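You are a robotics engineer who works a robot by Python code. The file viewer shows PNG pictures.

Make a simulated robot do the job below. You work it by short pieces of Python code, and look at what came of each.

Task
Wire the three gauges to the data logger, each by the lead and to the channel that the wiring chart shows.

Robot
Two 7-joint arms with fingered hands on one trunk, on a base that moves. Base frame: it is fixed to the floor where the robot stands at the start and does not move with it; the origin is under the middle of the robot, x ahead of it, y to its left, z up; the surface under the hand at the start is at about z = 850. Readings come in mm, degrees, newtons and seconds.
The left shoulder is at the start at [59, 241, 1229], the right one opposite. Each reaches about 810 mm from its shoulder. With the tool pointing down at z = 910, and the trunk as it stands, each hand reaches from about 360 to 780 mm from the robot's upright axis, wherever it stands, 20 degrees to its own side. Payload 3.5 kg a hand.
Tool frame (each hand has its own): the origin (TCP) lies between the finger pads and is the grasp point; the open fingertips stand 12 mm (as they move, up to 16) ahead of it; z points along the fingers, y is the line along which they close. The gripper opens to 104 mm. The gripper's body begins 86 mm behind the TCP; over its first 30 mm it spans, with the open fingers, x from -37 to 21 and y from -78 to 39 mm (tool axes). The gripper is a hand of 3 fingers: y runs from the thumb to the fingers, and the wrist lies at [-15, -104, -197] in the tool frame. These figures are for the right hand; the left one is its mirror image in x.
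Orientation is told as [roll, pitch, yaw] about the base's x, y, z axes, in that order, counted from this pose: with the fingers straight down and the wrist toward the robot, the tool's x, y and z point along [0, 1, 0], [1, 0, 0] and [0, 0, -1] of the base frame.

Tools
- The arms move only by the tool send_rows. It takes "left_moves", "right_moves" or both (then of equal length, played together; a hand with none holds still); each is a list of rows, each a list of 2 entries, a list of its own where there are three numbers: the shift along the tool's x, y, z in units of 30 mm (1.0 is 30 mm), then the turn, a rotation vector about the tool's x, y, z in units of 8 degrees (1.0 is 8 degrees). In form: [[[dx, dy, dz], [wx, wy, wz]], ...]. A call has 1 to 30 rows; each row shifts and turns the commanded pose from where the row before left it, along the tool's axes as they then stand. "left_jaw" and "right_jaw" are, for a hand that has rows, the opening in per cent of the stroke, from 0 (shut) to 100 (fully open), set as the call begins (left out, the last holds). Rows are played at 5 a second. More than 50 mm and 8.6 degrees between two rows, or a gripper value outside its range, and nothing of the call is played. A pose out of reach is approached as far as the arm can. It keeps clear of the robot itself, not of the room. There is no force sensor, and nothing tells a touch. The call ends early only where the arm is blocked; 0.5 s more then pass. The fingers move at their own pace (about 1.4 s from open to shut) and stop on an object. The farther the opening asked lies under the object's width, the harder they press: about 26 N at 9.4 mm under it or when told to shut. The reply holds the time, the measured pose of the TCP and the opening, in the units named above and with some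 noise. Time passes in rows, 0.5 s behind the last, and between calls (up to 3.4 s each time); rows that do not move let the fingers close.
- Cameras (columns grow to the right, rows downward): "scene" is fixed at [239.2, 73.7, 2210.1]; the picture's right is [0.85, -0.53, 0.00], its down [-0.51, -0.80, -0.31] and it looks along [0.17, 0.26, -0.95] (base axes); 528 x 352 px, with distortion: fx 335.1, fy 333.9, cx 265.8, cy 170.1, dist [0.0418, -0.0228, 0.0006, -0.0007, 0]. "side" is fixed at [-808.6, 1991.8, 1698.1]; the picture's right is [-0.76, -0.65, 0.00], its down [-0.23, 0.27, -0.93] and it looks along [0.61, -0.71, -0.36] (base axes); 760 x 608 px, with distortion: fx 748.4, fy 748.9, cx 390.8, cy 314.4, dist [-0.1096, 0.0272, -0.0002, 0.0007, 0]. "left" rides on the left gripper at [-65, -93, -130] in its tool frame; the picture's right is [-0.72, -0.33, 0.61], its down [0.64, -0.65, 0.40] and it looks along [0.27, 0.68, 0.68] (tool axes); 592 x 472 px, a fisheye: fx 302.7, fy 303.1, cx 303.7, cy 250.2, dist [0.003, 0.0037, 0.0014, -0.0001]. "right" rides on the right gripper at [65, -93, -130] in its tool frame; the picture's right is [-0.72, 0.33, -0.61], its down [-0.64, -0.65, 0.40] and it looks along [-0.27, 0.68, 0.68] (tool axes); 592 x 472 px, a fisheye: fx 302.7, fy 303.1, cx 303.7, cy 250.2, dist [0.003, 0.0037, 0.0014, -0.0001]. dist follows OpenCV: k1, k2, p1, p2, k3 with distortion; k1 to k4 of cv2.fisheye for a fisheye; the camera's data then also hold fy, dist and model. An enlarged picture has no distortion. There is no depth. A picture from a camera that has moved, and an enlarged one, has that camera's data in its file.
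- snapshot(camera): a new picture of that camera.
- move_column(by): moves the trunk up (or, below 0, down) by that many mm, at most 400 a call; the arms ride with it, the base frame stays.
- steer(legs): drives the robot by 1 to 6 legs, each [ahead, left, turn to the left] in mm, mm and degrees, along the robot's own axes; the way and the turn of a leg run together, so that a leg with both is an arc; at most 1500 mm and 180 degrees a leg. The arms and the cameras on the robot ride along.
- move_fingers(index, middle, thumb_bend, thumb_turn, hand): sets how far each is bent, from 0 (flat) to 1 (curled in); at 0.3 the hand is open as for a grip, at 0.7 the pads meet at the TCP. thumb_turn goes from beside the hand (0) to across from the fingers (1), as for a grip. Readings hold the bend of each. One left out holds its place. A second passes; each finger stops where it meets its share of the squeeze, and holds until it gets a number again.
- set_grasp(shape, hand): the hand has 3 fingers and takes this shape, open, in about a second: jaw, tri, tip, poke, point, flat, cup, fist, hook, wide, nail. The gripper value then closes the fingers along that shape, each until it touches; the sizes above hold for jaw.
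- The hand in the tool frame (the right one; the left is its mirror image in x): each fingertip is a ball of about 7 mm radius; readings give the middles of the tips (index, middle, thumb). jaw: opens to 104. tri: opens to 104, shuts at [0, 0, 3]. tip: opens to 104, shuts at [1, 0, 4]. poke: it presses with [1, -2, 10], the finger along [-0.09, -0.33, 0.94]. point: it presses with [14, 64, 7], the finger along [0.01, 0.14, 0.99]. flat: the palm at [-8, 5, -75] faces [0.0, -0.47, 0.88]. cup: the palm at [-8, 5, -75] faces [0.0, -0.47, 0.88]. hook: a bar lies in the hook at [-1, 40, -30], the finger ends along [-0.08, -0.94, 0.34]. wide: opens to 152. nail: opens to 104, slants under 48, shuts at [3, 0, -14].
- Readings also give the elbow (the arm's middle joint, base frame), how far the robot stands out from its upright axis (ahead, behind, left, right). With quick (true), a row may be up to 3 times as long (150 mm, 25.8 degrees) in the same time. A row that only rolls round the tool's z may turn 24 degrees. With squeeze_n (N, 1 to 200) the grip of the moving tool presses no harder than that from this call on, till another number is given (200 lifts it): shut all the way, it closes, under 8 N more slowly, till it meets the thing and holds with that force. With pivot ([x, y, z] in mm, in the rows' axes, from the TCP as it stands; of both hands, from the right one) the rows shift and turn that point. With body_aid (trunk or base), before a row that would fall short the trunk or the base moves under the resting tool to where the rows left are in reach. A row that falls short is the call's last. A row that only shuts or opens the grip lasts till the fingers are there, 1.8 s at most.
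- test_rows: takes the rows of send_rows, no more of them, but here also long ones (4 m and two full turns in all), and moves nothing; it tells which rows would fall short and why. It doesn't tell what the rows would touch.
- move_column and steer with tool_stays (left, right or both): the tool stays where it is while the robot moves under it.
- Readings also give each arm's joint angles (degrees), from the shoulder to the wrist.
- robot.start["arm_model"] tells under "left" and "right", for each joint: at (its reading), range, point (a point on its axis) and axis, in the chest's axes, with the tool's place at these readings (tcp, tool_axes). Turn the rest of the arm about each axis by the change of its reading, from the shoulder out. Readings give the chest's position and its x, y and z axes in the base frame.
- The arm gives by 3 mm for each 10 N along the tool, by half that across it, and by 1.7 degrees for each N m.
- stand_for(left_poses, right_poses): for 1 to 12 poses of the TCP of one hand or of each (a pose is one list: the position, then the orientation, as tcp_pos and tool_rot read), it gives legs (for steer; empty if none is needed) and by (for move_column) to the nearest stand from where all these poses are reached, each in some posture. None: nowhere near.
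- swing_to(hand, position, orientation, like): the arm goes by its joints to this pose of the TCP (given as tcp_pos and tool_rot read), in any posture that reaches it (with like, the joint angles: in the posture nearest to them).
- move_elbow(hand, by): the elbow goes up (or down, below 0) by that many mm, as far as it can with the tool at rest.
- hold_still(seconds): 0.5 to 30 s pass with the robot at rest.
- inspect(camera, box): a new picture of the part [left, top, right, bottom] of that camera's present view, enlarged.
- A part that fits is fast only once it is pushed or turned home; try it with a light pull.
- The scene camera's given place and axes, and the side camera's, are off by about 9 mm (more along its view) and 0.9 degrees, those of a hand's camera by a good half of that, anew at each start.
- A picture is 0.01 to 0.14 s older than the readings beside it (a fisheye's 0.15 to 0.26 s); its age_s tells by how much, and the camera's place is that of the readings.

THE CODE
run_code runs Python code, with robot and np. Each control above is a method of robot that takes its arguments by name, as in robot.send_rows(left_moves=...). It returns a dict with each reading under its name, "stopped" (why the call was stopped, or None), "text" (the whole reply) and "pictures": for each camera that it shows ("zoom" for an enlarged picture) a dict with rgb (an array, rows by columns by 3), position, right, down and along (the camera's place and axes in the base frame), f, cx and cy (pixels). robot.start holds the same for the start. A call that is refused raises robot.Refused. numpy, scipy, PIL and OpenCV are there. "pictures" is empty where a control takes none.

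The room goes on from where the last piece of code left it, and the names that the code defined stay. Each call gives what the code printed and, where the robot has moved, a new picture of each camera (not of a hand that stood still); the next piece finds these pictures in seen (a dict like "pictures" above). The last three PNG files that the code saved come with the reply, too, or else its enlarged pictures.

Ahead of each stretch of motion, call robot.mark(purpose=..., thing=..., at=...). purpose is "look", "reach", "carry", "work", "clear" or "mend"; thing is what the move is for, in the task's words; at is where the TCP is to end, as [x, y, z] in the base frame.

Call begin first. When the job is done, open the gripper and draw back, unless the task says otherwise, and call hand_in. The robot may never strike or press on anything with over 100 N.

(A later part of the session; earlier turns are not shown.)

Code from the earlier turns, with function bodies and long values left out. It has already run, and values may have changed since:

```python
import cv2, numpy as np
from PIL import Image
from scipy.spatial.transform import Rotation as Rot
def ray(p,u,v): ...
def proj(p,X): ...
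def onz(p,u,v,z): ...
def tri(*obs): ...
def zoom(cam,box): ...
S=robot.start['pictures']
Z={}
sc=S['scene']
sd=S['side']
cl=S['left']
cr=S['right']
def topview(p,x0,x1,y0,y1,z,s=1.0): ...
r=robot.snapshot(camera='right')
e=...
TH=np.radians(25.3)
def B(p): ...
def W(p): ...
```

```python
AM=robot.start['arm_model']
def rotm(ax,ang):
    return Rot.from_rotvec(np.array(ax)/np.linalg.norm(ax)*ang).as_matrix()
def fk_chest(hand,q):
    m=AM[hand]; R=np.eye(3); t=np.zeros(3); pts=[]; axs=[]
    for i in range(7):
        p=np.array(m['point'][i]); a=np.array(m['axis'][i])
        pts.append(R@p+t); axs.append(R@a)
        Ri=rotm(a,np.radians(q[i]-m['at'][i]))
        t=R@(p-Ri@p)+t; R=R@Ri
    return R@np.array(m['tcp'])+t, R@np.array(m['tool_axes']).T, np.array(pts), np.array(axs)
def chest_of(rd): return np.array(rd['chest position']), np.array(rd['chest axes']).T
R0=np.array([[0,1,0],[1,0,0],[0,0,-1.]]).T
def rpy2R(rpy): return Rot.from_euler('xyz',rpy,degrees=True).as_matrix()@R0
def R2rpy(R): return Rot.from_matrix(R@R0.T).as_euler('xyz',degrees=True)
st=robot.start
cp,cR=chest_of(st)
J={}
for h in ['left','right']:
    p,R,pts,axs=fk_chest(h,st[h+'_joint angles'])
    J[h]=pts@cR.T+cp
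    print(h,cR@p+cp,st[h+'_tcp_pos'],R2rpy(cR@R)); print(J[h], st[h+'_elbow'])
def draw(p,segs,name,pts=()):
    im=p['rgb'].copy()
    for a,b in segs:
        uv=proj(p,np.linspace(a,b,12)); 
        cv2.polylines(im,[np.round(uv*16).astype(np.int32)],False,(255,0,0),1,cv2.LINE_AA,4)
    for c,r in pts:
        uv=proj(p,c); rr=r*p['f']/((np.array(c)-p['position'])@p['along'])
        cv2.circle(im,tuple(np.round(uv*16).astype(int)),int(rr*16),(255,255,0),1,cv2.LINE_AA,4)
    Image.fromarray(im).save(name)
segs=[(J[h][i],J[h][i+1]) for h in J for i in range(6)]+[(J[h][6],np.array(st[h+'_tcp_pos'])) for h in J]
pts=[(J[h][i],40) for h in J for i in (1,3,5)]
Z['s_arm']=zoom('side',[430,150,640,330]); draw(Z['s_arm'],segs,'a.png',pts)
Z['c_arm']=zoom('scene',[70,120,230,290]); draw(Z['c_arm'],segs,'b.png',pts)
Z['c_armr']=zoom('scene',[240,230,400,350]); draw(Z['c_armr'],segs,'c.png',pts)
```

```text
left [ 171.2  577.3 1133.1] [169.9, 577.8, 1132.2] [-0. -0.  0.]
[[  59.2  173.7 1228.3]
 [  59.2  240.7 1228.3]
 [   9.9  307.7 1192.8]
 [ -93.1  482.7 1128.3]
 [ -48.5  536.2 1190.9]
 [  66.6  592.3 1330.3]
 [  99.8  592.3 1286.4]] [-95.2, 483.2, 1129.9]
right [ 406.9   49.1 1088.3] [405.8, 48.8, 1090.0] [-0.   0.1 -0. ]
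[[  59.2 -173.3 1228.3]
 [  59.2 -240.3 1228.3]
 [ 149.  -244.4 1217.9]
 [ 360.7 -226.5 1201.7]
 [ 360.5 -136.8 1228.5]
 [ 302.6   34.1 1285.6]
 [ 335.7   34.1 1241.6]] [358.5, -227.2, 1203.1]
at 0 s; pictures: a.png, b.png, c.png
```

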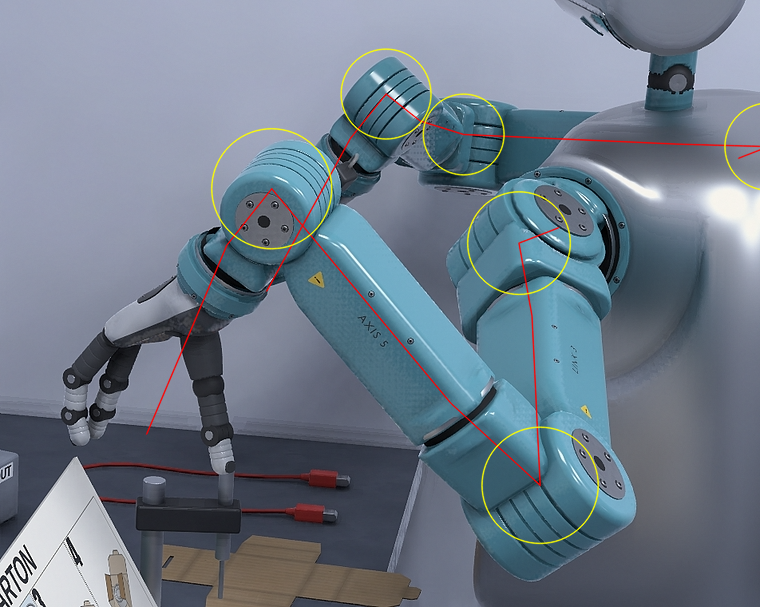

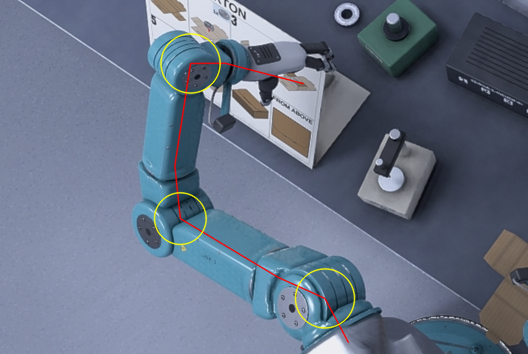

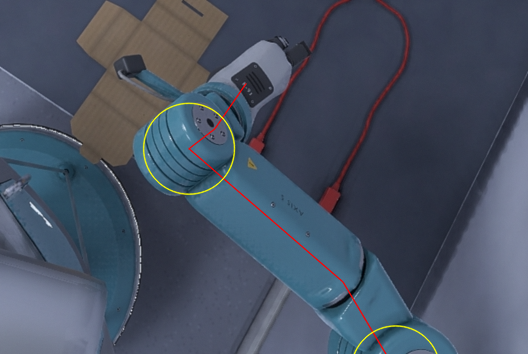

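```python
src=r'''
import numpy as np
from scipy.spatial.transform import Rotation as Rot
from scipy.optimize import least_squares, minimize
def _rot(a,t):
    K=np.array([[0,-a[2],a[1]],[a[2],0,-a[0]],[-a[1],a[0],0]])
    return np.eye(3)+np.sin(t)*K+(1-np.cos(t))*K@K
class Arm:
    def __init__(s,m):
        s.P=np.array(m['point'],float); s.A=np.array(m['axis'],float); s.A/=np.linalg.norm(s.A,axis=1)[:,None]
        s.q0=np.array(m['at'],float); s.lo,s.hi=np.array(m['range'],float).T
        s.tcp=np.array(m['tcp'],float); u,_,v=np.linalg.svd(np.array(m['tool_axes']).T); s.Rt=u@v
        s.K=np.array([[[0,-a[2],a[1]],[a[2],0,-a[0]],[-a[1],a[0],0]] for a in s.A]); s.K2=s.K@s.K
    def fk(s,q):
        d=np.radians(np.array(q)-s.q0)
        Ri=np.eye(3)+np.sin(d)[:,None,None]*s.K+(1-np.cos(d))[:,None,None]*s.K2
        R=np.eye(3); t=np.zeros(3); pts=np.empty((7,3)); ax=np.empty((7,3))
        for i in range(7):
            pts[i]=R@s.P[i]+t; ax[i]=R@s.A[i]
            R=R@Ri[i]; t=pts[i]-R@s.P[i]
        return R@s.tcp+t,R@s.Rt,pts,ax
    def jac(s,q):
        p,R,pts,ax=s.fk(q)
        return p,R,np.vstack([np.cross(ax,p-pts).T,ax.T*200])*np.pi/180
    def ik(s,p,R,q,it=60):
        q=np.array(q,float)
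        for _ in range(it):
            p1,R1,J=s.jac(q)
            e=np.r_[p-p1,200*Rot.from_matrix(R@R1.T).as_rotvec()]
            if np.linalg.norm(e)<0.2: return q,True
            Jw=J.copy()
            for k in range(2):
                dq=Jw.T@np.linalg.solve(Jw@Jw.T+0.02*np.eye(6),e)
                bad=((q<=s.lo+1e-6)&(dq<0))|((q>=s.hi-1e-6)&(dq>0))
                if not bad.any(): break
                Jw[:,bad]=0
            m=np.abs(dq).max()
            if m>20: dq*=20/m
            q=np.clip(q+dq,s.lo,s.hi)
        return q,False
    def family(s,p,R,n=14,step=6,seed=0):
        rng=np.random.default_rng(seed); out=[]
        for k in range(n):
            q,ok=s.ik(p,R,s.lo+(s.hi-s.lo)*rng.uniform(.1,.9,7))
            if not ok or any(np.abs(q-o).max()<step*1.5 for o in out): continue
            out.append(q)
            for sg in (1,-1):
                qq=q.copy(); prev=None
                for i in range(80):
                    v=np.linalg.svd(s.jac(qq)[2])[2][-1]
                    v=v*sg*np.sign(v[np.abs(v).argmax()]) if prev is None else v*np.sign(v@prev)
                    prev=v; qn=qq+v*step
                    if (qn<s.lo).any() or (qn>s.hi).any(): break
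                    qq,ok=s.ik(p,R,qn,10)
                    if not ok or (i>3 and np.abs(qq-q).max()<step*.7): break
                    out.append(qq)
        return out
    def margin(s,q): return float(np.minimum(q-s.lo,s.hi-q).min())
'''
exec(src)
ARM={h:Arm(AM[h]) for h in ('left','right')}
def Rz(a): return Rot.from_euler('z',a,degrees=True).as_matrix()
def Ry(a): return Rot.from_euler('y',a,degrees=True).as_matrix()
def Rx(a): return Rot.from_euler('x',a,degrees=True).as_matrix()
THd=np.degrees(TH)
# obstacles in the bench frame: (name, centre, axes, half sizes)
def box(n,c,yaw,h): return (n,np.array(c,float),Rz(yaw),np.array(h,float))
a=np.degrees(np.arctan2(1112-850,458-306))
OBS=[('sign',np.array([382,655,981.]),Ry(-a),np.array([152,214,3.])),
 box('signfoot',[440,655,900],0,[55,200,50]),box('signsup',[420,655,980],0,[35,200,50]),
 box('thrust',[720,1350,985],0,[100,214,135]),box('wall',[917,400,1200],0,[100,2000,1200]),box('chart',[817,80,1300],0,[12,300,220]),
 box('sidewall',[0,-555,1200],0,[2000,100,1200]),box('bench',[540,600,830],0,[280,1060,20]),
 box('logger',[682,217,894],6.5,[65,115,45]),box('bore',[618,454,885],-12,[64,50,34]),box('borepin',[620,456,940],0,[14,14,32]),
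 box('width',[380,285,883],10,[64,50,34]),box('widtharm',[394,290,980],10,[44,14,66]),box('widthpin',[367,285,1050],0,[7,7,22]),
 box('runout',[708,-97,885],-17,[64,50,34]),box('runarm',[700,-125,965],-17,[40,14,55])]
def sdist(P,o):
    q=np.abs((P-o[1])@o[2])-o[3]
    return np.linalg.norm(np.maximum(q,0),axis=-1)+np.minimum(q.max(-1),0)
def spheres(hand,q,cp,cR):
    p,R,pts,ax=ARM[hand].fk(q); m=1 if hand=='right' else -1
    C=[];r=[]
    def seg(a,b,ra,n):
        for t in np.linspace(0,1,n): C.append(a+(b-a)*t); r.append(ra)
    seg(pts[1],pts[3],48,6); seg(pts[3]-ax[3]*18,pts[3]+ax[3]*18,50,2); seg(pts[3],pts[4],44,3); seg(pts[4],pts[5],42,8)
    seg(pts[5],pts[5],44,1); seg(pts[6],pts[6],36,1)
    T=lambda x,y,z: p+R@np.array([x*m,y,z])
    seg(T(-12,-55,-130),T(-8,0,-90),30,3); seg(T(65,-93,-130),T(65,-93,-130),20,1); seg(T(65,-93,-130),T(-10,-70,-150),10,4)
    seg(T(-2,25,-75),T(-2,35,-45),24,2); seg(T(0,-35,-70),T(0,-35,-40),14,2)
    return np.array(C)@cR.T+cp,np.array(r)
def clear(hand,q,cp,cR,skip=()):
    C,r=spheres(hand,q,cp,cR); best=(1e9,'',0)
    for o in OBS:
        if o[0] in skip: continue
        d=sdist(C,o)-r; i=d.argmin()
        if d[i]<best[0]: best=(round(float(d[i])),o[0],int(i))
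    return best
def selfclear(hand,q):
    C,r=spheres(hand,q,np.zeros(3),np.eye(3))
    return float((sdist(C[4:],box('t',[-10,0,-130],0,[140,150,220]))-r[4:]).min())
def chestB(d,s,hd,z=1230.5,tilt=6.2,x=38.5):
    return np.array([d,s,0])+Rz(hd)@np.array([x,0,z]),Rz(hd)@Ry(tilt)
def toolR(hand,phi,lean,side='index'):
    # plug points along heading phi; the hand leans back from the tip by lean
    sx=(1 if hand=='right' else -1)*(1 if side=='index' else -1)
    x=np.array([sx,0,0.]); z=np.array([0,0,-1.]); R=np.stack([x,np.cross(z,x),z],1)
    return Rz(phi)@Ry(-lean)@R
def options(hand,p,R,cp,cR,top=3,skip=('bench',)):
    F=ARM[hand].family(cR.T@(np.array(p)-cp),cR.T@R)
    res=[]
    for q in F:
        c=clear(hand,q,cp,cR,skip); sc_=selfclear(hand,q); m=ARM[hand].margin(q)
        res.append((min(c[0],60,sc_+30,m*3),c,round(sc_),round(m),q))
    res.sort(key=lambda t:-t[0]); return res[:top]
print(toolR('left',0,20)[:,2],R2rpy(toolR('left',0,0)),R2rpy(toolR('right',0,0)))
# lead lengths
red=[(240,378),(240,330),(246,295),(245,255),(254,239),(270,233),(290,241),(304,260),(309,285),(306,325),(310,397)]
P=np.array([onz(cr,u,v,852) for u,v in red]); print('red',np.linalg.norm(np.diff(P,axis=0),axis=1).sum()); print(B(P))
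Z['c_y']=zoom('scene',[80,40,220,140])
yl=[(262,142),(215,134),(180,126),(160,116),(120,112),(90,119),(74,133),(70,155),(78,173),(100,183),(150,195),(190,207),(231,214)]
P=np.array([onz(Z['c_y'],u,v,852) for u,v in yl]); print('yel',np.linalg.norm(np.diff(P,axis=0),axis=1).sum()); print(B(P))
bl=[(370,163),(345,135),(325,112),(312,101),(300,78),(280,63),(255,59),(230,68),(215,88),(215,107),(240,140),(265,170),(300,210)]
P=np.array([onz(Z['c_y'],u,v,852) for u,v in bl]); print('blu',np.linalg.norm(np.diff(P,axis=0),axis=1).sum()); print(B(P))
print(B(onz(cr,358,195,850)),B(onz(cr,371,445,850)),B(onz(sc,430,214,850)),B(onz(sc,385,300,850)))
for q in [(101,252),(165,277),(192,350),(185,404),(18,352),(37,295)]: print('carton',B(onz(cr,*q,851)))
```

```text
[ 0.3  0.  -0.9] [ 0.  0. 90.] [  0.   0. -90.]
red 574.3806700067237
[[ 374.  -211.2  852. ]
 [ 440.  -207.5  852. ]
 [ 493.4 -213.2  852. ]
 [ 557.1 -206.1  852. ]
 [ 590.9 -219.3  852. ]
 [ 613.9 -248.5  852. ]
 [ 613.5 -290.   852. ]
 [ 585.6 -320.6  852. ]
 [ 540.3 -330.7  852. ]
 [ 468.1 -322.8  852. ]
 [ 353.3 -328.4  852. ]]
yel 548.9527626643223
[[ 705.   894.2  852. ]
 [ 681.2  954.3  852. ]
 [ 665.8 1001.2  852. ]
 [ 663.4 1033.5  852. ]
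 [ 639.6 1082.4  852. ]
 [ 609.9 1108.9  852. ]
 [ 582.1 1112.4  852. ]
 [ 553.9 1094.5  852. ]
 [ 539.1 1067.6  852. ]
 [ 543.2 1033.5  852. ]
 [ 564.5  967.   852. ]
 [ 578.8  911.9  852. ]
 [ 599.3  860.7  852. ]]
blu 543.4474736040894
[[ 756.2  755.   852. ]
 [ 772.4  808.5  852. ]
 [ 786.3  852.5  852. ]
 [ 790.5  877.6  852. ]
 [ 810.5  913.5  852. ]
 [ 814.8  951.   852. ]
 [ 801.6  983.5  852. ]
 [ 772.2 1002.9  852. ]
 [ 736.7  999.8  852. ]
 [ 713.6  980.8  852. ]
 [ 691.8  920.6  852. ]
 [ 674.   864.4  852. ]
 [ 651.8  789.2  852. ]]
[ 831.4 -500.2  850. ] [ 262.1 -465.9  850. ] [ 823.1 -459.8  850. ] [ 429.6 -451.   850. ]
carton [492.8  -3.3 851. ]
carton [486.8 -93.2 851. ]
carton [ 400.9 -142.7  851. ]
carton [ 332.6 -139.3  851. ]
carton [348.2  63.5 851. ]
carton [416.2  58.1 851. ]
at 0 s; pictures: 030_zoom.png
```

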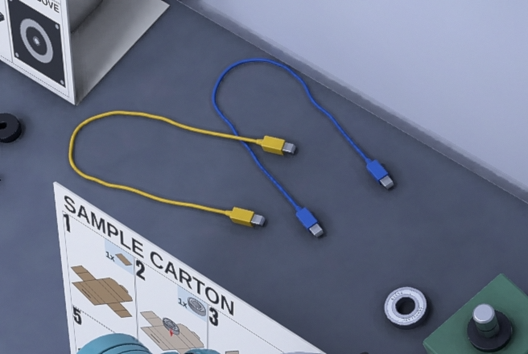

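```python
import time
t0=time.time()
def show(n,hand,p,phi,lean,stand,side='index',z=1230.5,top=3):
    cp,cR=chestB(*stand,z=z)
    o=options(hand,p,toolR(hand,phi,lean,side),cp,cR,top=top)
    print(n,hand,stand,z,'lean',lean)
    for s_,c,sf,m,q in o: print('   ',c,'self',sf,'lim',m,np.round(q),'elbow',np.round(cR@ARM[hand].fk(q)[2][3]+cp))
    return o
s0=(1,1,-25.3)
show('R2','left',(343,-325,865),180,15,s0)
show('L1','left',(592,281,885),6.5,15,s0)
show('L1pre','left',(520,273,930),6.5,15,s0)
show('R1','right',(360,-208,865),180,15,s0)
for st_ in [(-150,300,0),(-100,400,0),(-150,300,20)]:
    show('W','right',(297,271,882),10,15,st_)
print(time.time()-t0)
```

```text
R2 left (1, 1, -25.3) 1230.5 lean 15
    (71, 'sidewall', 30) self 95 lim 21 [  87.   -2. -115.   67.  110.  -27.   -2.] elbow [ 407.   33. 1171.]
    (71, 'sidewall', 30) self 96 lim 21 [  86.   -2. -111.   67.  105.  -29.   -1.] elbow [ 407.   36. 1163.]
    (71, 'sidewall', 30) self 96 lim 22 [  84.   -1. -108.   67.  101.  -31.   -0.] elbow [ 407.   40. 1155.]
L1 left (1, 1, -25.3) 1230.5 lean 15
    (7, 'logger', 30) self 80 lim 7 [ 25.   7.  20. 101. 139. 108. -93.] elbow [285. 187. 954.]
    (7, 'logger', 30) self 71 lim 9 [ 26.   5.  23. 101. 136. 106. -95.] elbow [284. 172. 954.]
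    (7, 'logger', 30) self 62 lim 11 [ 27.   2.  26. 101. 133. 104. -97.] elbow [284. 158. 956.]
L1pre left (1, 1, -25.3) 1230.5 lean 15
    (21, 'widtharm', 23) self 8 lim 8 [  24.   -9.   29.  122.  122.  107. -113.] elbow [247. 112. 951.]
    (21, 'widtharm', 23) self 4 lim 11 [  26.  -12.   31.  122.  119.  104. -114.] elbow [247.  96. 956.]
    (21, 'widtharm', 23) self -5 lim 8 [  28.  -15.   34.  122.  117.  101. -116.] elbow [248.  81. 962.]
R1 right (1, 1, -25.3) 1230.5 lean 15
    (37, 'sidewall', 7) self 87 lim 13 [  51.    7.  -43.   69. -106.  102.  115.] elbow [ 150. -353. 1028.]
    (36, 'sidewall', 7) self 89 lim 13 [  51.    7.  -44.   69.   74. -102.  -65.] elbow [ 150. -354. 1030.]
    (44, 'sidewall', 7) self 82 lim 11 [  50.    5.  -40.   69.   71. -104.  -66.] elbow [ 149. -346. 1024.]
W right (-150, 300, 0) 1230.5 lean 15
    (11, 'width', 30) self 94 lim 6 [  84.   -2. -107.   87. -119.  109.   -2.] elbow [ 200.   97. 1155.]
    (11, 'width', 30) self 93 lim 9 [  86.   -3. -110.   87. -116.  106.   -1.] elbow [ 202.  101. 1167.]
    (11, 'width', 30) self 92 lim 11 [  89.   -4. -113.   87. -113.  104.    0.] elbow [ 204.  105. 1179.]
W right (-100, 400, 0) 1230.5 lean 15
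    (11, 'width', 30) self 118 lim 4 [  85.   16. -112.  114. -121.  111.    8.] elbow [ 248.  101. 1162.]
    (11, 'width', 30) self 118 lim 7 [  88.   15. -115.  114. -119.  108.   10.] elbow [ 252.  106. 1175.]
    (11, 'width', 30) self 118 lim 10 [  91.   14. -118.  114. -116.  105.   11.] elbow [ 255.  113. 1188.]
W right (-150, 300, 20) 1230.5 lean 15
    (11, 'width', 30) self 151 lim 7 [  88.   21. -112.  108. -111.  108.   17.] elbow [ 285.  114. 1175.]
    (11, 'width', 30) self 153 lim 4 [  85.   22. -109.  108. -113.  111.   16.] elbow [ 283.  108. 1163.]
    (11, 'width', 30) self 149 lim 10 [  91.   20. -115.  108. -109.  105.   18.] elbow [ 286.  120. 1188.]
5.244651556015015
at 0 s; pictures: none, as the robot has not moved
```

```python
def clear(hand,q,cp,cR,skip=()):
    C,r=spheres(hand,q,cp,cR); C=C[:29]; r=r[:29]; best=(1e9,'',0)
    for o in OBS:
        if o[0] in skip: continue
        d=sdist(C,o)-r; i=d.argmin()
        if d[i]<best[0]: best=(round(float(d[i])),o[0],int(i))
    return best
def options(hand,p,R,cp,cR,top=3,skip=(),n=10):
    F=ARM[hand].family(cR.T@(np.array(p)-cp),cR.T@R,n=n,step=8)
    res=[]
    for q in F:
        c=clear(hand,q,cp,cR,skip); sc_=selfclear(hand,q); m=ARM[hand].margin(q)
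        res.append((min(c[0],80,sc_+30,m*3)+0.2*min(m,40)+0.05*min(sc_,100),c,round(sc_),round(m),q))
    res.sort(key=lambda t:-t[0]); return res[:top]
t0=time.time()
for z in (1230,1310):
    show('R2','left',(343,-325,865),180,15,s0,z=z,top=2)
    show('L1','left',(592,281,885),6.5,15,s0,z=z,top=2)
    show('L1pre','left',(520,273,930),6.5,15,s0,z=z,top=2)
    show('R1','right',(360,-208,865),180,15,s0,z=z,top=2)
    show('W','right',(297,271,882),10,15,(-120,400,10),z=z,top=2)
print(time.time()-t0)
for z in (1300,1380):
  for st_ in [(60,600,-20),(60,700,-30)]:
    show('Y1','left',(707,876,865),-71,15,st_,z=z,top=1)
    show('B1','left',(750,736,865),-111,15,st_,z=z,top=1)
  for st_ in [(70,900,30),(70,1000,40)]:
    show('Y2','right',(601,845,865),-71,15,st_,z=z,top=1)
    show('B2','right',(646,772,865),-108,15,st_,z=z,top=1)
print(time.time()-t0)
```

```text
R2 left (1, 1, -25.3) 1230 lean 15
    (70, 'bench', 23) self 96 lim 24 [ 78.   1. -98.  67.  90. -38.   1.] elbow [ 403.   49. 1128.]
    (70, 'bench', 23) self 94 lim 24 [ 75.   1. -93.  67.  86. -41.   1.] elbow [ 400.   52. 1115.]
L1 left (1, 1, -25.3) 1230 lean 15
    (27, 'logger', 23) self 85 lim 10 [108. -13. 137. 101.  23.  16. -77.] elbow [ 403.   22. 1268.]
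    (27, 'logger', 23) self 213 lim 9 [ -57.  135.   14.  101. -101.   67.    0.] elbow [ 434.  291. 1301.]
L1pre left (1, 1, -25.3) 1230 lean 15
    (21, 'widtharm', 23) self 231 lim 20 [ -45.  127.   13.  122. -106.   80.    9.] elbow [ 404.  340. 1323.]
    (21, 'widtharm', 23) self 231 lim 19 [ -47.  123.   18.  122. -108.   84.    7.] elbow [ 400.  354. 1309.]
R1 right (1, 1, -25.3) 1230 lean 15
    (40, 'sidewall', 7) self 86 lim 12 [  50.    6.  -42.   69. -108.  103.  114.] elbow [ 149. -350. 1026.]
    (41, 'sidewall', 7) self 85 lim 12 [  50.    6.  -42.   69.   72. -103.  -66.] elbow [ 149. -349. 1026.]
W right (-120, 400, 10) 1230 lean 15
    (41, 'width', 23) self 126 lim 17 [  99.   21. -127.  120. -111.   98.   19.] elbow [ 280.  138. 1223.]
    (41, 'width', 23) self 126 lim 16 [ 102.   18. -131.  120. -109.   93.   21.] elbow [ 281.  151. 1240.]
R2 left (1, 1, -25.3) 1310 lean 15
    (70, 'bench', 23) self 67 lim 18 [ 64.  -5. -90.  51.  87. -38. -14.] elbow [ 362.   38. 1148.]
    (70, 'bench', 23) self 70 lim 18 [ 66.  -5. -95.  51.  92. -35. -14.] elbow [ 366.   36. 1156.]
L1 left (1, 1, -25.3) 1310 lean 15
    (27, 'logger', 23) self 242 lim 30 [  78.   60. -112.   90. -126.   85.   -8.] elbow [ 409.  348. 1244.]
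    (27, 'logger', 23) self 240 lim 29 [  82.   59. -118.   90. -124.   83.   -6.] elbow [ 414.  344. 1252.]
L1pre left (1, 1, -25.3) 1310 lean 15
    (21, 'widtharm', 23) self 39 lim 8 [ 11.   1.  20. 114. 138. 107. -90.] elbow [ 209.  186. 1010.]
    (21, 'widtharm', 23) self 20 lim 11 [ 12.  -3.  23. 114. 135. 104. -93.] elbow [ 208.  165. 1011.]
R1 right (1, 1, -25.3) 1310 lean 15
    (62, 'sidewall', 7) self 69 lim 20 [  48.    2.  -42.   53. -113.   95.  101.] elbow [ 150. -327. 1096.]
    (63, 'sidewall', 7) self 68 lim 20 [ 48.   2. -42.  53.  66. -95. -79.] elbow [ 150. -327. 1096.]
W right (-120, 400, 10) 1310 lean 15
    (41, 'width', 23) self 134 lim 18 [  83.   21. -125.  109. -124.   97.   16.] elbow [ 269.  138. 1227.]
    (41, 'width', 23) self 134 lim 17 [  87.   18. -130.  109. -121.   94.   19.] elbow [ 274.  150. 1241.]
5.385660171508789
Y1 left (60, 600, -20) 1300 lean 15
    (66, 'sign', 14) self 258 lim 41 [  71.   68. -106.   83.   28.  -29.  108.] elbow [ 405. 1017. 1232.]
B1 left (60, 600, -20) 1300 lean 15
    (26, 'wall', 23) self 211 lim 42 [  74.   47. -105.   56.  116.  -18.   -5.] elbow [ 460.  925. 1206.]
Y1 left (60, 700, -30) 1300 lean 15
    (70, 'bench', 23) self 198 lim 49 [  3.  40.   1.  95.  16. -59.  63.] elbow [ 342. 1039. 1066.]
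B1 left (60, 700, -30) 1300 lean 15
    (26, 'wall', 23) self 181 lim 59 [ 31.  36. -18.  69.  47. -49.  13.] elbow [ 430.  963. 1085.]
Y2 right (70, 900, 30) 1300 lean 15
    (65, 'sign', 6) self 157 lim 22 [  83.   23. -125.   51.  -61.   90.   37.] elbow [ 528.  773. 1218.]
B2 right (70, 900, 30) 1300 lean 15
Y2 right (70, 1000, 40) 1300 lean 15
    (68, 'signfoot', 23) self 241 lim 29 [  80.   59. -117.   79.  104.  -86. -138.] elbow [ 555.  772. 1237.]
B2 right (70, 1000, 40) 1300 lean 15
    (7, 'wall', 19) self 243 lim 27 [  74.   61. -117.   46.  129.  -88. -143.] elbow [ 547.  759. 1221.]
Y1 left (60, 600, -20) 1380 lean 15
    (60, 'sign', 14) self 233 lim 39 [  62.   57. -108.   66.   14.  -21.  125.] elbow [ 420.  977. 1264.]
B1 left (60, 600, -20) 1380 lean 15
    (26, 'wall', 23) self 133 lim 21 [ 65.  10. 121.  23. -48. -42. -70.] elbow [ 453.  794. 1216.]
Y1 left (60, 700, -30) 1380 lean 15
    (70, 'bench', 23) self 224 lim 65 [ 14.  52. -33.  79.  13. -41.  91.] elbow [ 388. 1050. 1183.]
B1 left (60, 700, -30) 1380 lean 15
    (26, 'wall', 23) self 195 lim 43 [  63.   42. -104.   48.  111.   -8.    7.] elbow [ 495.  935. 1240.]
Y2 right (70, 900, 30) 1380 lean 15
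B2 right (70, 900, 30) 1380 lean 15
Y2 right (70, 1000, 40) 1380 lean 15
    (68, 'signfoot', 23) self 216 lim 27 [  57.   50.  -95.   60.   94.  -86. -145.] elbow [ 533.  795. 1241.]
B2 right (70, 1000, 40) 1380 lean 15
13.366294860839844
at 0 s; pictures: none, as the robot has not moved
```

```python
PIC={}
SZ={'scene':(528,352),'side':(760,608),'left':(592,472),'right':(592,472)}
def cap(name,cam,X,half,base=None):
    p=base if base is not None else robot.snapshot(camera=cam)['pictures'][cam]
    X=np.array(X,float); uv=proj(p,X); dist=np.linalg.norm(X-p['position'])
    w,h=SZ[cam]; r=max(half*p['f']/dist,14); ry=r*(h/w if cam in('scene','side') else 1)
    b=[max(0,uv[0]-r),max(0,uv[1]-ry),min(w,uv[0]+r),min(h,uv[1]+ry)]
    z=zoom(cam,np.round(b)); z['cam']=cam; PIC[name]=z; return z
def sheet(names,fn='sheet.png',cols=2,src=None):
    ims=[(src or PIC)[n]['rgb'] if isinstance(n,str) else n for n in names]
    h=max(i.shape[0] for i in ims); w=max(i.shape[1] for i in ims); rows=(len(ims)+cols-1)//cols
    out=np.zeros((rows*h,cols*w,3),np.uint8)
    for k,i in enumerate(ims): out[k//cols*h:k//cols*h+i.shape[0],k%cols*w:k%cols*w+i.shape[1]]=i
    Image.fromarray(out).save(fn)
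def tipsW(rd,h):
    return np.array(rd[h+'_fingertips'])@rpy2R(rd[h+'_tool_rot']).T+np.array(rd[h+'_tcp_pos'])
cap('0r_run','right',[620,202,890],55,cr); cap('0r_log','right',[490,425,890],70,cr)
cap('0l_log12','left',[447,494,890],55,cl); cap('0l_log34','left',[500,408,890],55,cl)
cap('0l_run','left',[620,202,890],60,cl); cap('0l_red','left',[430,-90,857],100,cl)
cap('0s_run','side',[620,202,890],100,sd); cap('0s_bore','side',[300,660,890],100,sd); cap('0s_log','side',[480,440,890],100,sd)
cap('0c_run','scene',[640,205,890],100,sc); cap('0c_red','scene',[430,-90,857],110,sc)
for h in ('left','right'):
    T=tipsW(st,h)
    cap('0'+h[0]+'_f',h,T[:2].mean(0),25,S[h]); cap('0'+h[0]+'_t',h,T[2],20,S[h]); cap('0s_'+h[0]+'tips','side',T.mean(0),110,sd)
sheet(['0r_run','0r_log','0l_log12','0l_log34'],'a.png'); sheet(['0l_run','0l_red','0r_f','0r_t'],'b.png'); sheet(['0s_run','0s_bore','0s_log','0s_rtips'],'c.png')
```

```text
at 0 s; pictures: a.png, b.png, c.png
```

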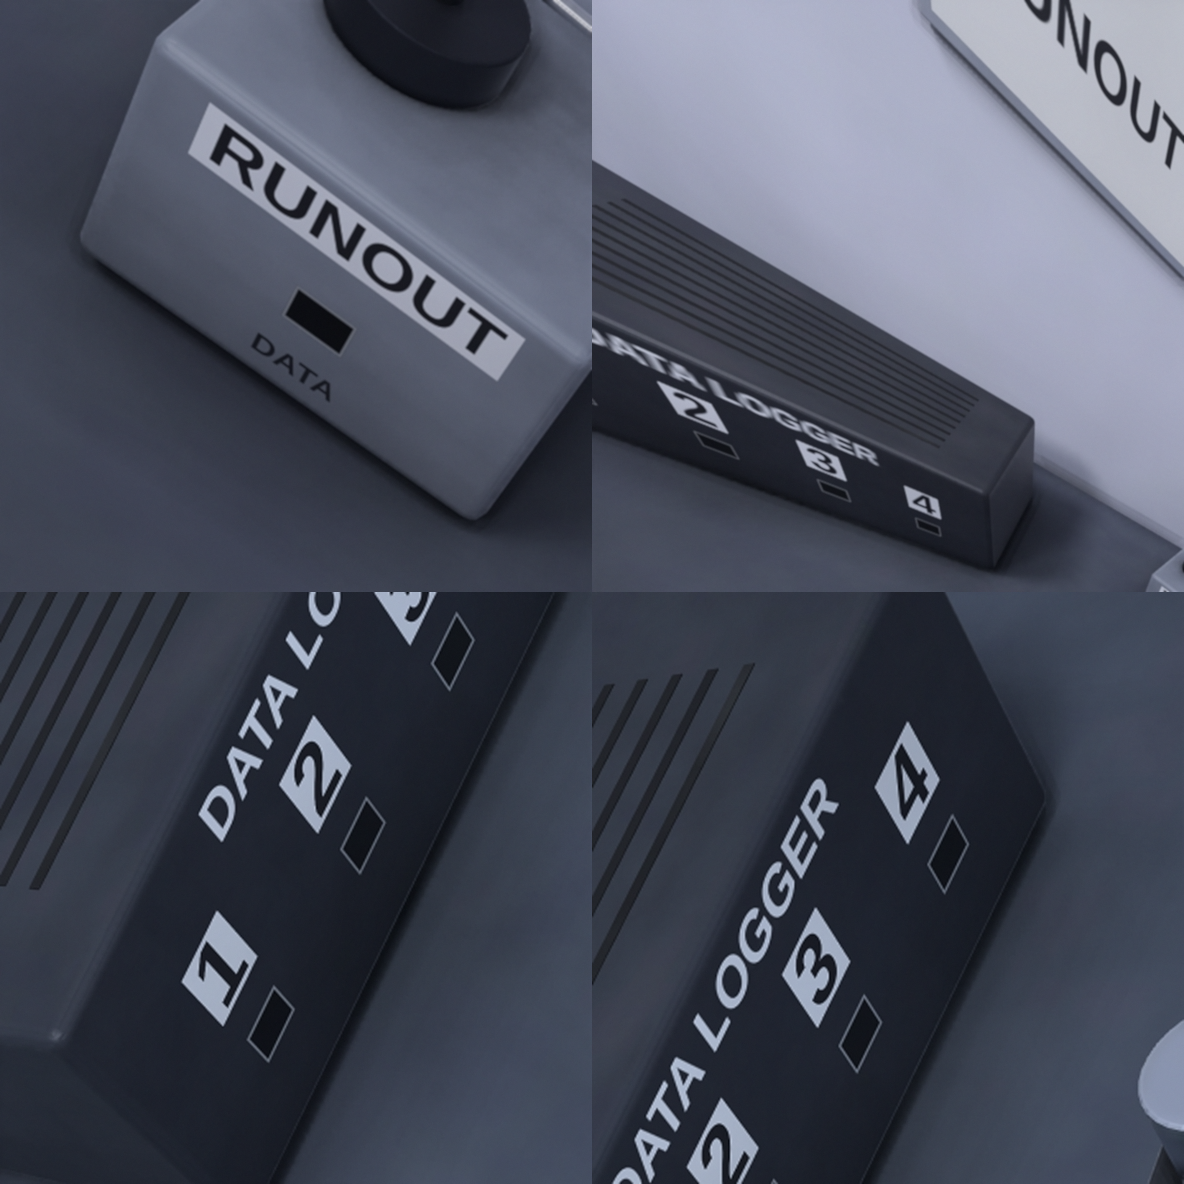

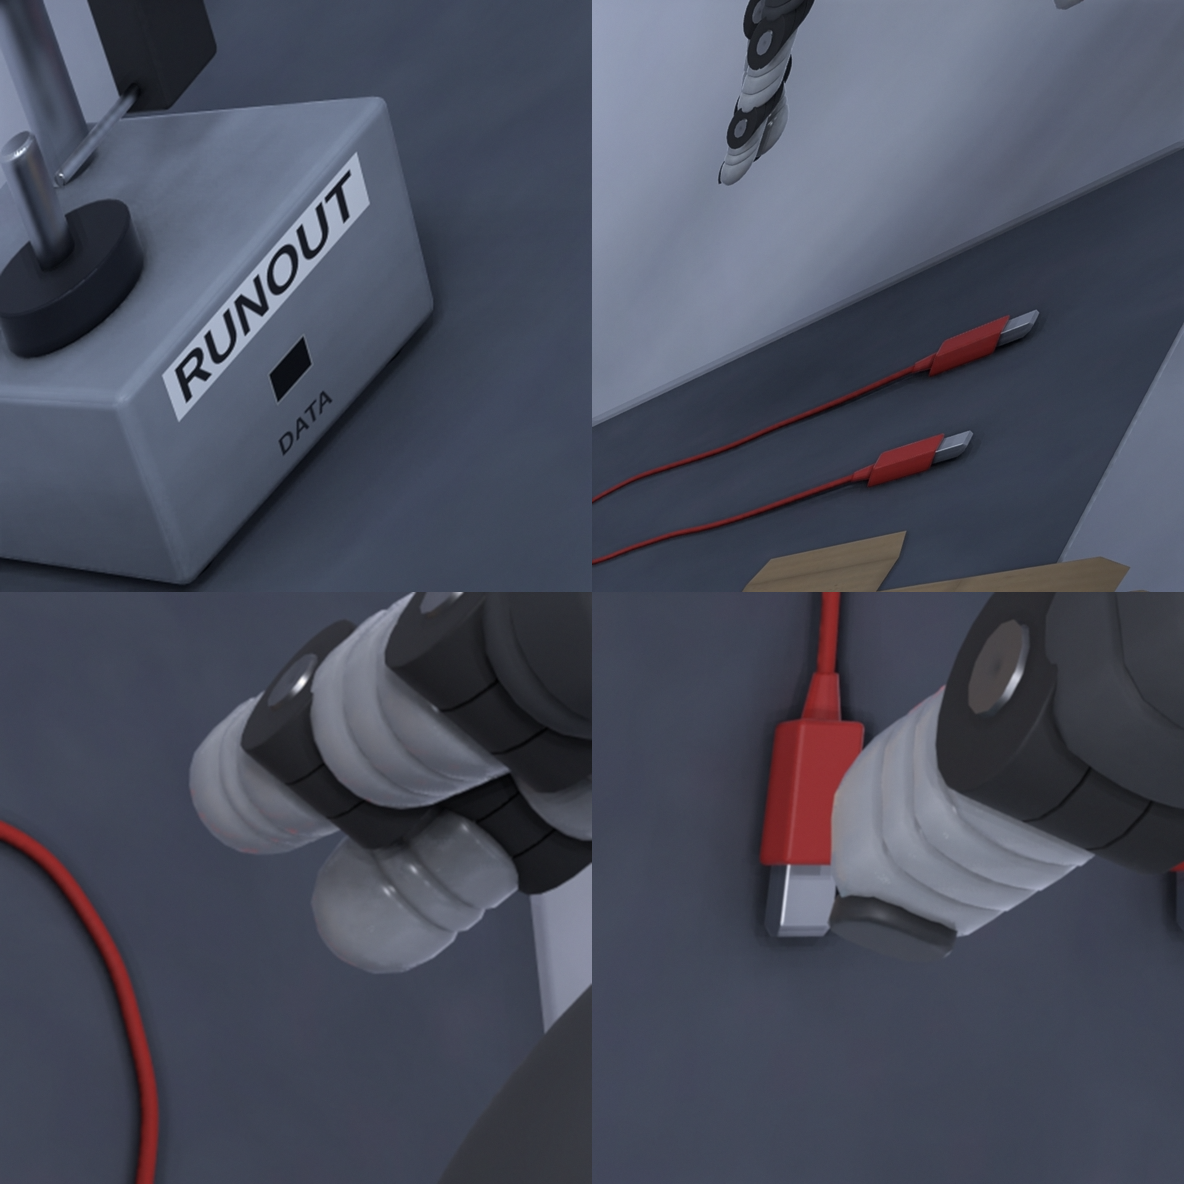

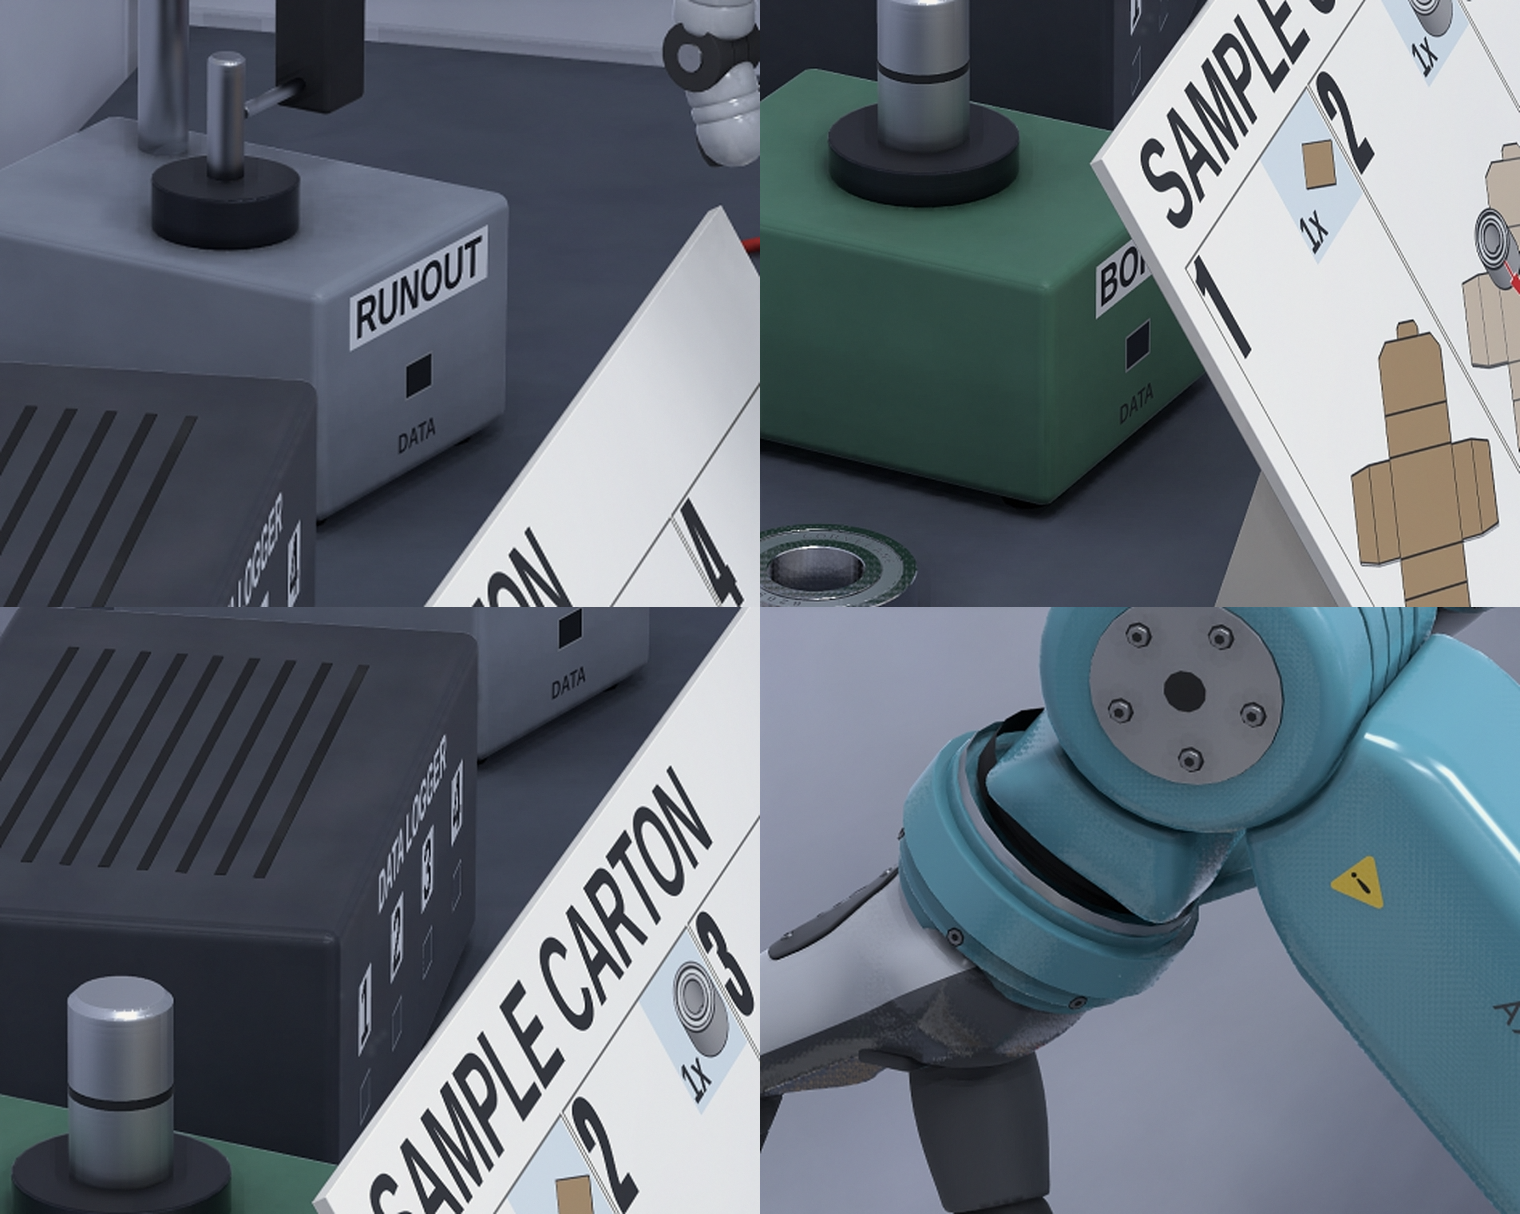

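```python
from scipy.ndimage import map_coordinates, gaussian_filter
def gray(p): return p['rgb'].astype(float).mean(2)
def fit_edge(g,a,b,sign,rng=4,n=14,trim=.15):
    a=np.array(a,float); b=np.array(b,float); t=(b-a)/np.linalg.norm(b-a); nn=np.array([t[1],-t[0]])
    offs=np.arange(-rng,rng+.01,.25); P=[];Wt=[]
    for s_ in np.linspace(trim,1-trim,n):
        c=a+(b-a)*s_; q=c+offs[:,None]*nn
        v=sum(map_coordinates(g,[(q+k*t)[:,1],(q+k*t)[:,0]],order=1,mode='nearest') for k in(-1,0,1))/3
        d=np.gradient(v)*4; d=d*sign if sign else np.abs(d)
        i=int(d.argmax())
        if 0<i<len(d)-1 and d[i]>0:
            lo,hi=max(i-4,0),min(i+5,len(d)); w=np.maximum(d[lo:hi]-.5*d[i],0)
            P.append(c+nn*(offs[lo:hi]@w/w.sum())); Wt.append(d[i])
    return np.array(P),np.array(Wt)
def line_of(P,Wt):
    w=Wt.copy()
    for _ in range(5):
        c=w@P/w.sum(); v=np.linalg.svd((P-c)*np.sqrt(w)[:,None])[2][1]; r=(P-c)@v
        w=Wt/(1+(r/.5)**2)
    return np.r_[v,-v@c]
def fit_quad(p,C,kind,rng=4):
    g=gaussian_filter(gray(p),.6); C=np.array(C,float)
    for it in range(2):
        L=[]
        for i in range(4):
            a,b=C[i],C[(i+1)%4]; t=b-a; nn=np.array([t[1],-t[0]]); out=np.sign(nn@((a+b)/2-C.mean(0)))
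            L.append(line_of(*fit_edge(g,a,b,out*(1 if kind=='dark' else -1),rng if it==0 else 2.5)))
        H=[np.cross(L[i-1],L[i]) for i in range(4)]; C=np.array([h[:2]/h[2] for h in H])
    return C
# corner order: top-left, top-right, bottom-right, bottom-left, as seen facing the device
QO=[]
def addq(pn,dev,feat,C,off=(0,0),rng=4):
    C=np.array(C,float)-off; F=fit_quad(PIC[pn],C,'dark' if feat[0]=='s' else 'light',rng)
    global QO
    QO=[o for o in QO if o[:3]!=(pn,dev,feat)]+[(pn,dev,feat,F)]
    return np.abs(F-C).max()
for k,c in [('r1','right'),('r2','right'),('l1','left'),('c_log','scene'),('r3','right'),('s_red','side'),('s_yb','side'),('c_yb','scene'),('c_cream','scene'),('c_green','scene')]:
    Z[k]['cam']=c; PIC['0'+k]=Z[k]
o=[addq('0r_run','run','lab',[(210,102),(525,340),(498,380),(188,152)]),addq('0r_run','run','s',[(299,291),(353,329),(340,353),(287,314)]),
addq('0l_run','run','lab',[(163,376),(357,154),(369,206),(178,421)]),addq('0l_run','run','s',[(270,372),(304,337),(311,365),(277,401)]),
addq('0s_run','run','lab',[(350,297),(487,226),(487,279),(350,350)]),addq('0s_run','run','s',[(406,367),(431,354),(431,385),(406,397)]),
addq('0s_bore','bore','s',[(1126,340),(1150,320),(1150,352),(1126,372)],(760,0)),
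addq('0l_log12','log','l1',[(182,973),(218,911),(257,964),(223,1025)],(0,592)),addq('0l_log12','log','l2',[(279,781),(316,717),(351,769),(318,832)],(0,592)),
addq('0l_log12','log','s1',[(249,1035),(275,989),(293,1014),(269,1059)],(0,592)),addq('0l_log12','log','s2',[(342,846),(367,799),(384,822),(360,871)],(0,592)),addq('0l_log12','log','s3',[(433,664),(457,616),(473,640),(450,688)],(0,592)),
addq('0l_log34','log','l3',[(782,975),(816,908),(850,962),(818,1027)],(592,592)),addq('0l_log34','log','l4',[(875,789),(908,721),(940,778),(908,843)],(592,592)),
addq('0l_log34','log','s3',[(840,1044),(865,997),(880,1022),(857,1070)],(592,592)),addq('0l_log34','log','s4',[(929,864),(953,817),(968,843),(944,890)],(592,592)),
addq('0r_log','log','l2',[(657,381),(707,395),(727,433),(679,418)],(592,0),3),addq('0r_log','log','l3',[(795,438),(835,449),(847,482),(806,469)],(592,0),3),addq('0r_log','log','l4',[(903,485),(938,495),(941,521),(907,511)],(592,0),3),
addq('0r_log','log','s2',[(696,431),(728,442),(737,458),(705,448)],(592,0),3),addq('0r_log','log','s3',[(818,480),(845,489),(850,501),(823,493)],(592,0),3),addq('0r_log','log','s4',[(916,519),(939,526),(940,535),(917,529)],(592,0),3),
addq('0s_log','log','l1',[(358,979),(370,963),(372,1041),(359,1057)],(0,607),2.5),addq('0s_log','log','l3',[(421,853),(433,838),(433,896),(421,912)],(0,607),2.5),
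addq('0c_log','log','l1',[(99,193),(122,200),(122,212),(100,205)],(0,0),2.5),addq('0c_log','log','l4',[(290,283),(315,290),(314,304),(290,297)],(0,0),2.5)]
print(np.round(o,1))
def showq(names,fn='sheet.png',cols=3):
    ims=[]
    for n in names:
        im=PIC[n]['rgb'].copy()
        for pn,dev,feat,F in QO:
            if pn==n:
                cv2.polylines(im,[np.round(F*16).astype(np.int32)],True,(255,0,0),1,cv2.LINE_AA,4)
        ims.append(im)
    sheet(ims,fn,cols)
showq(['0r_run','0l_run','0r_log','0l_log12','0l_log34','0c_log'],'a.png'); showq(['0s_run','0s_log'],'b.png',2)
sheet(['0l_f','0l_t','0c_run','0c_red'],'c.png')
```

```text
[ 1.2  2.   3.   2.4  2.4  1.2  3.1  8.5  4.   4.9  2.7  1.8  2.   2.   1.5  2.1  8.   7.4  4.7  4.   3.4  2.9 10.5  6.4  2.8  4.7]
at 0 s; pictures: a.png, b.png, c.png
```

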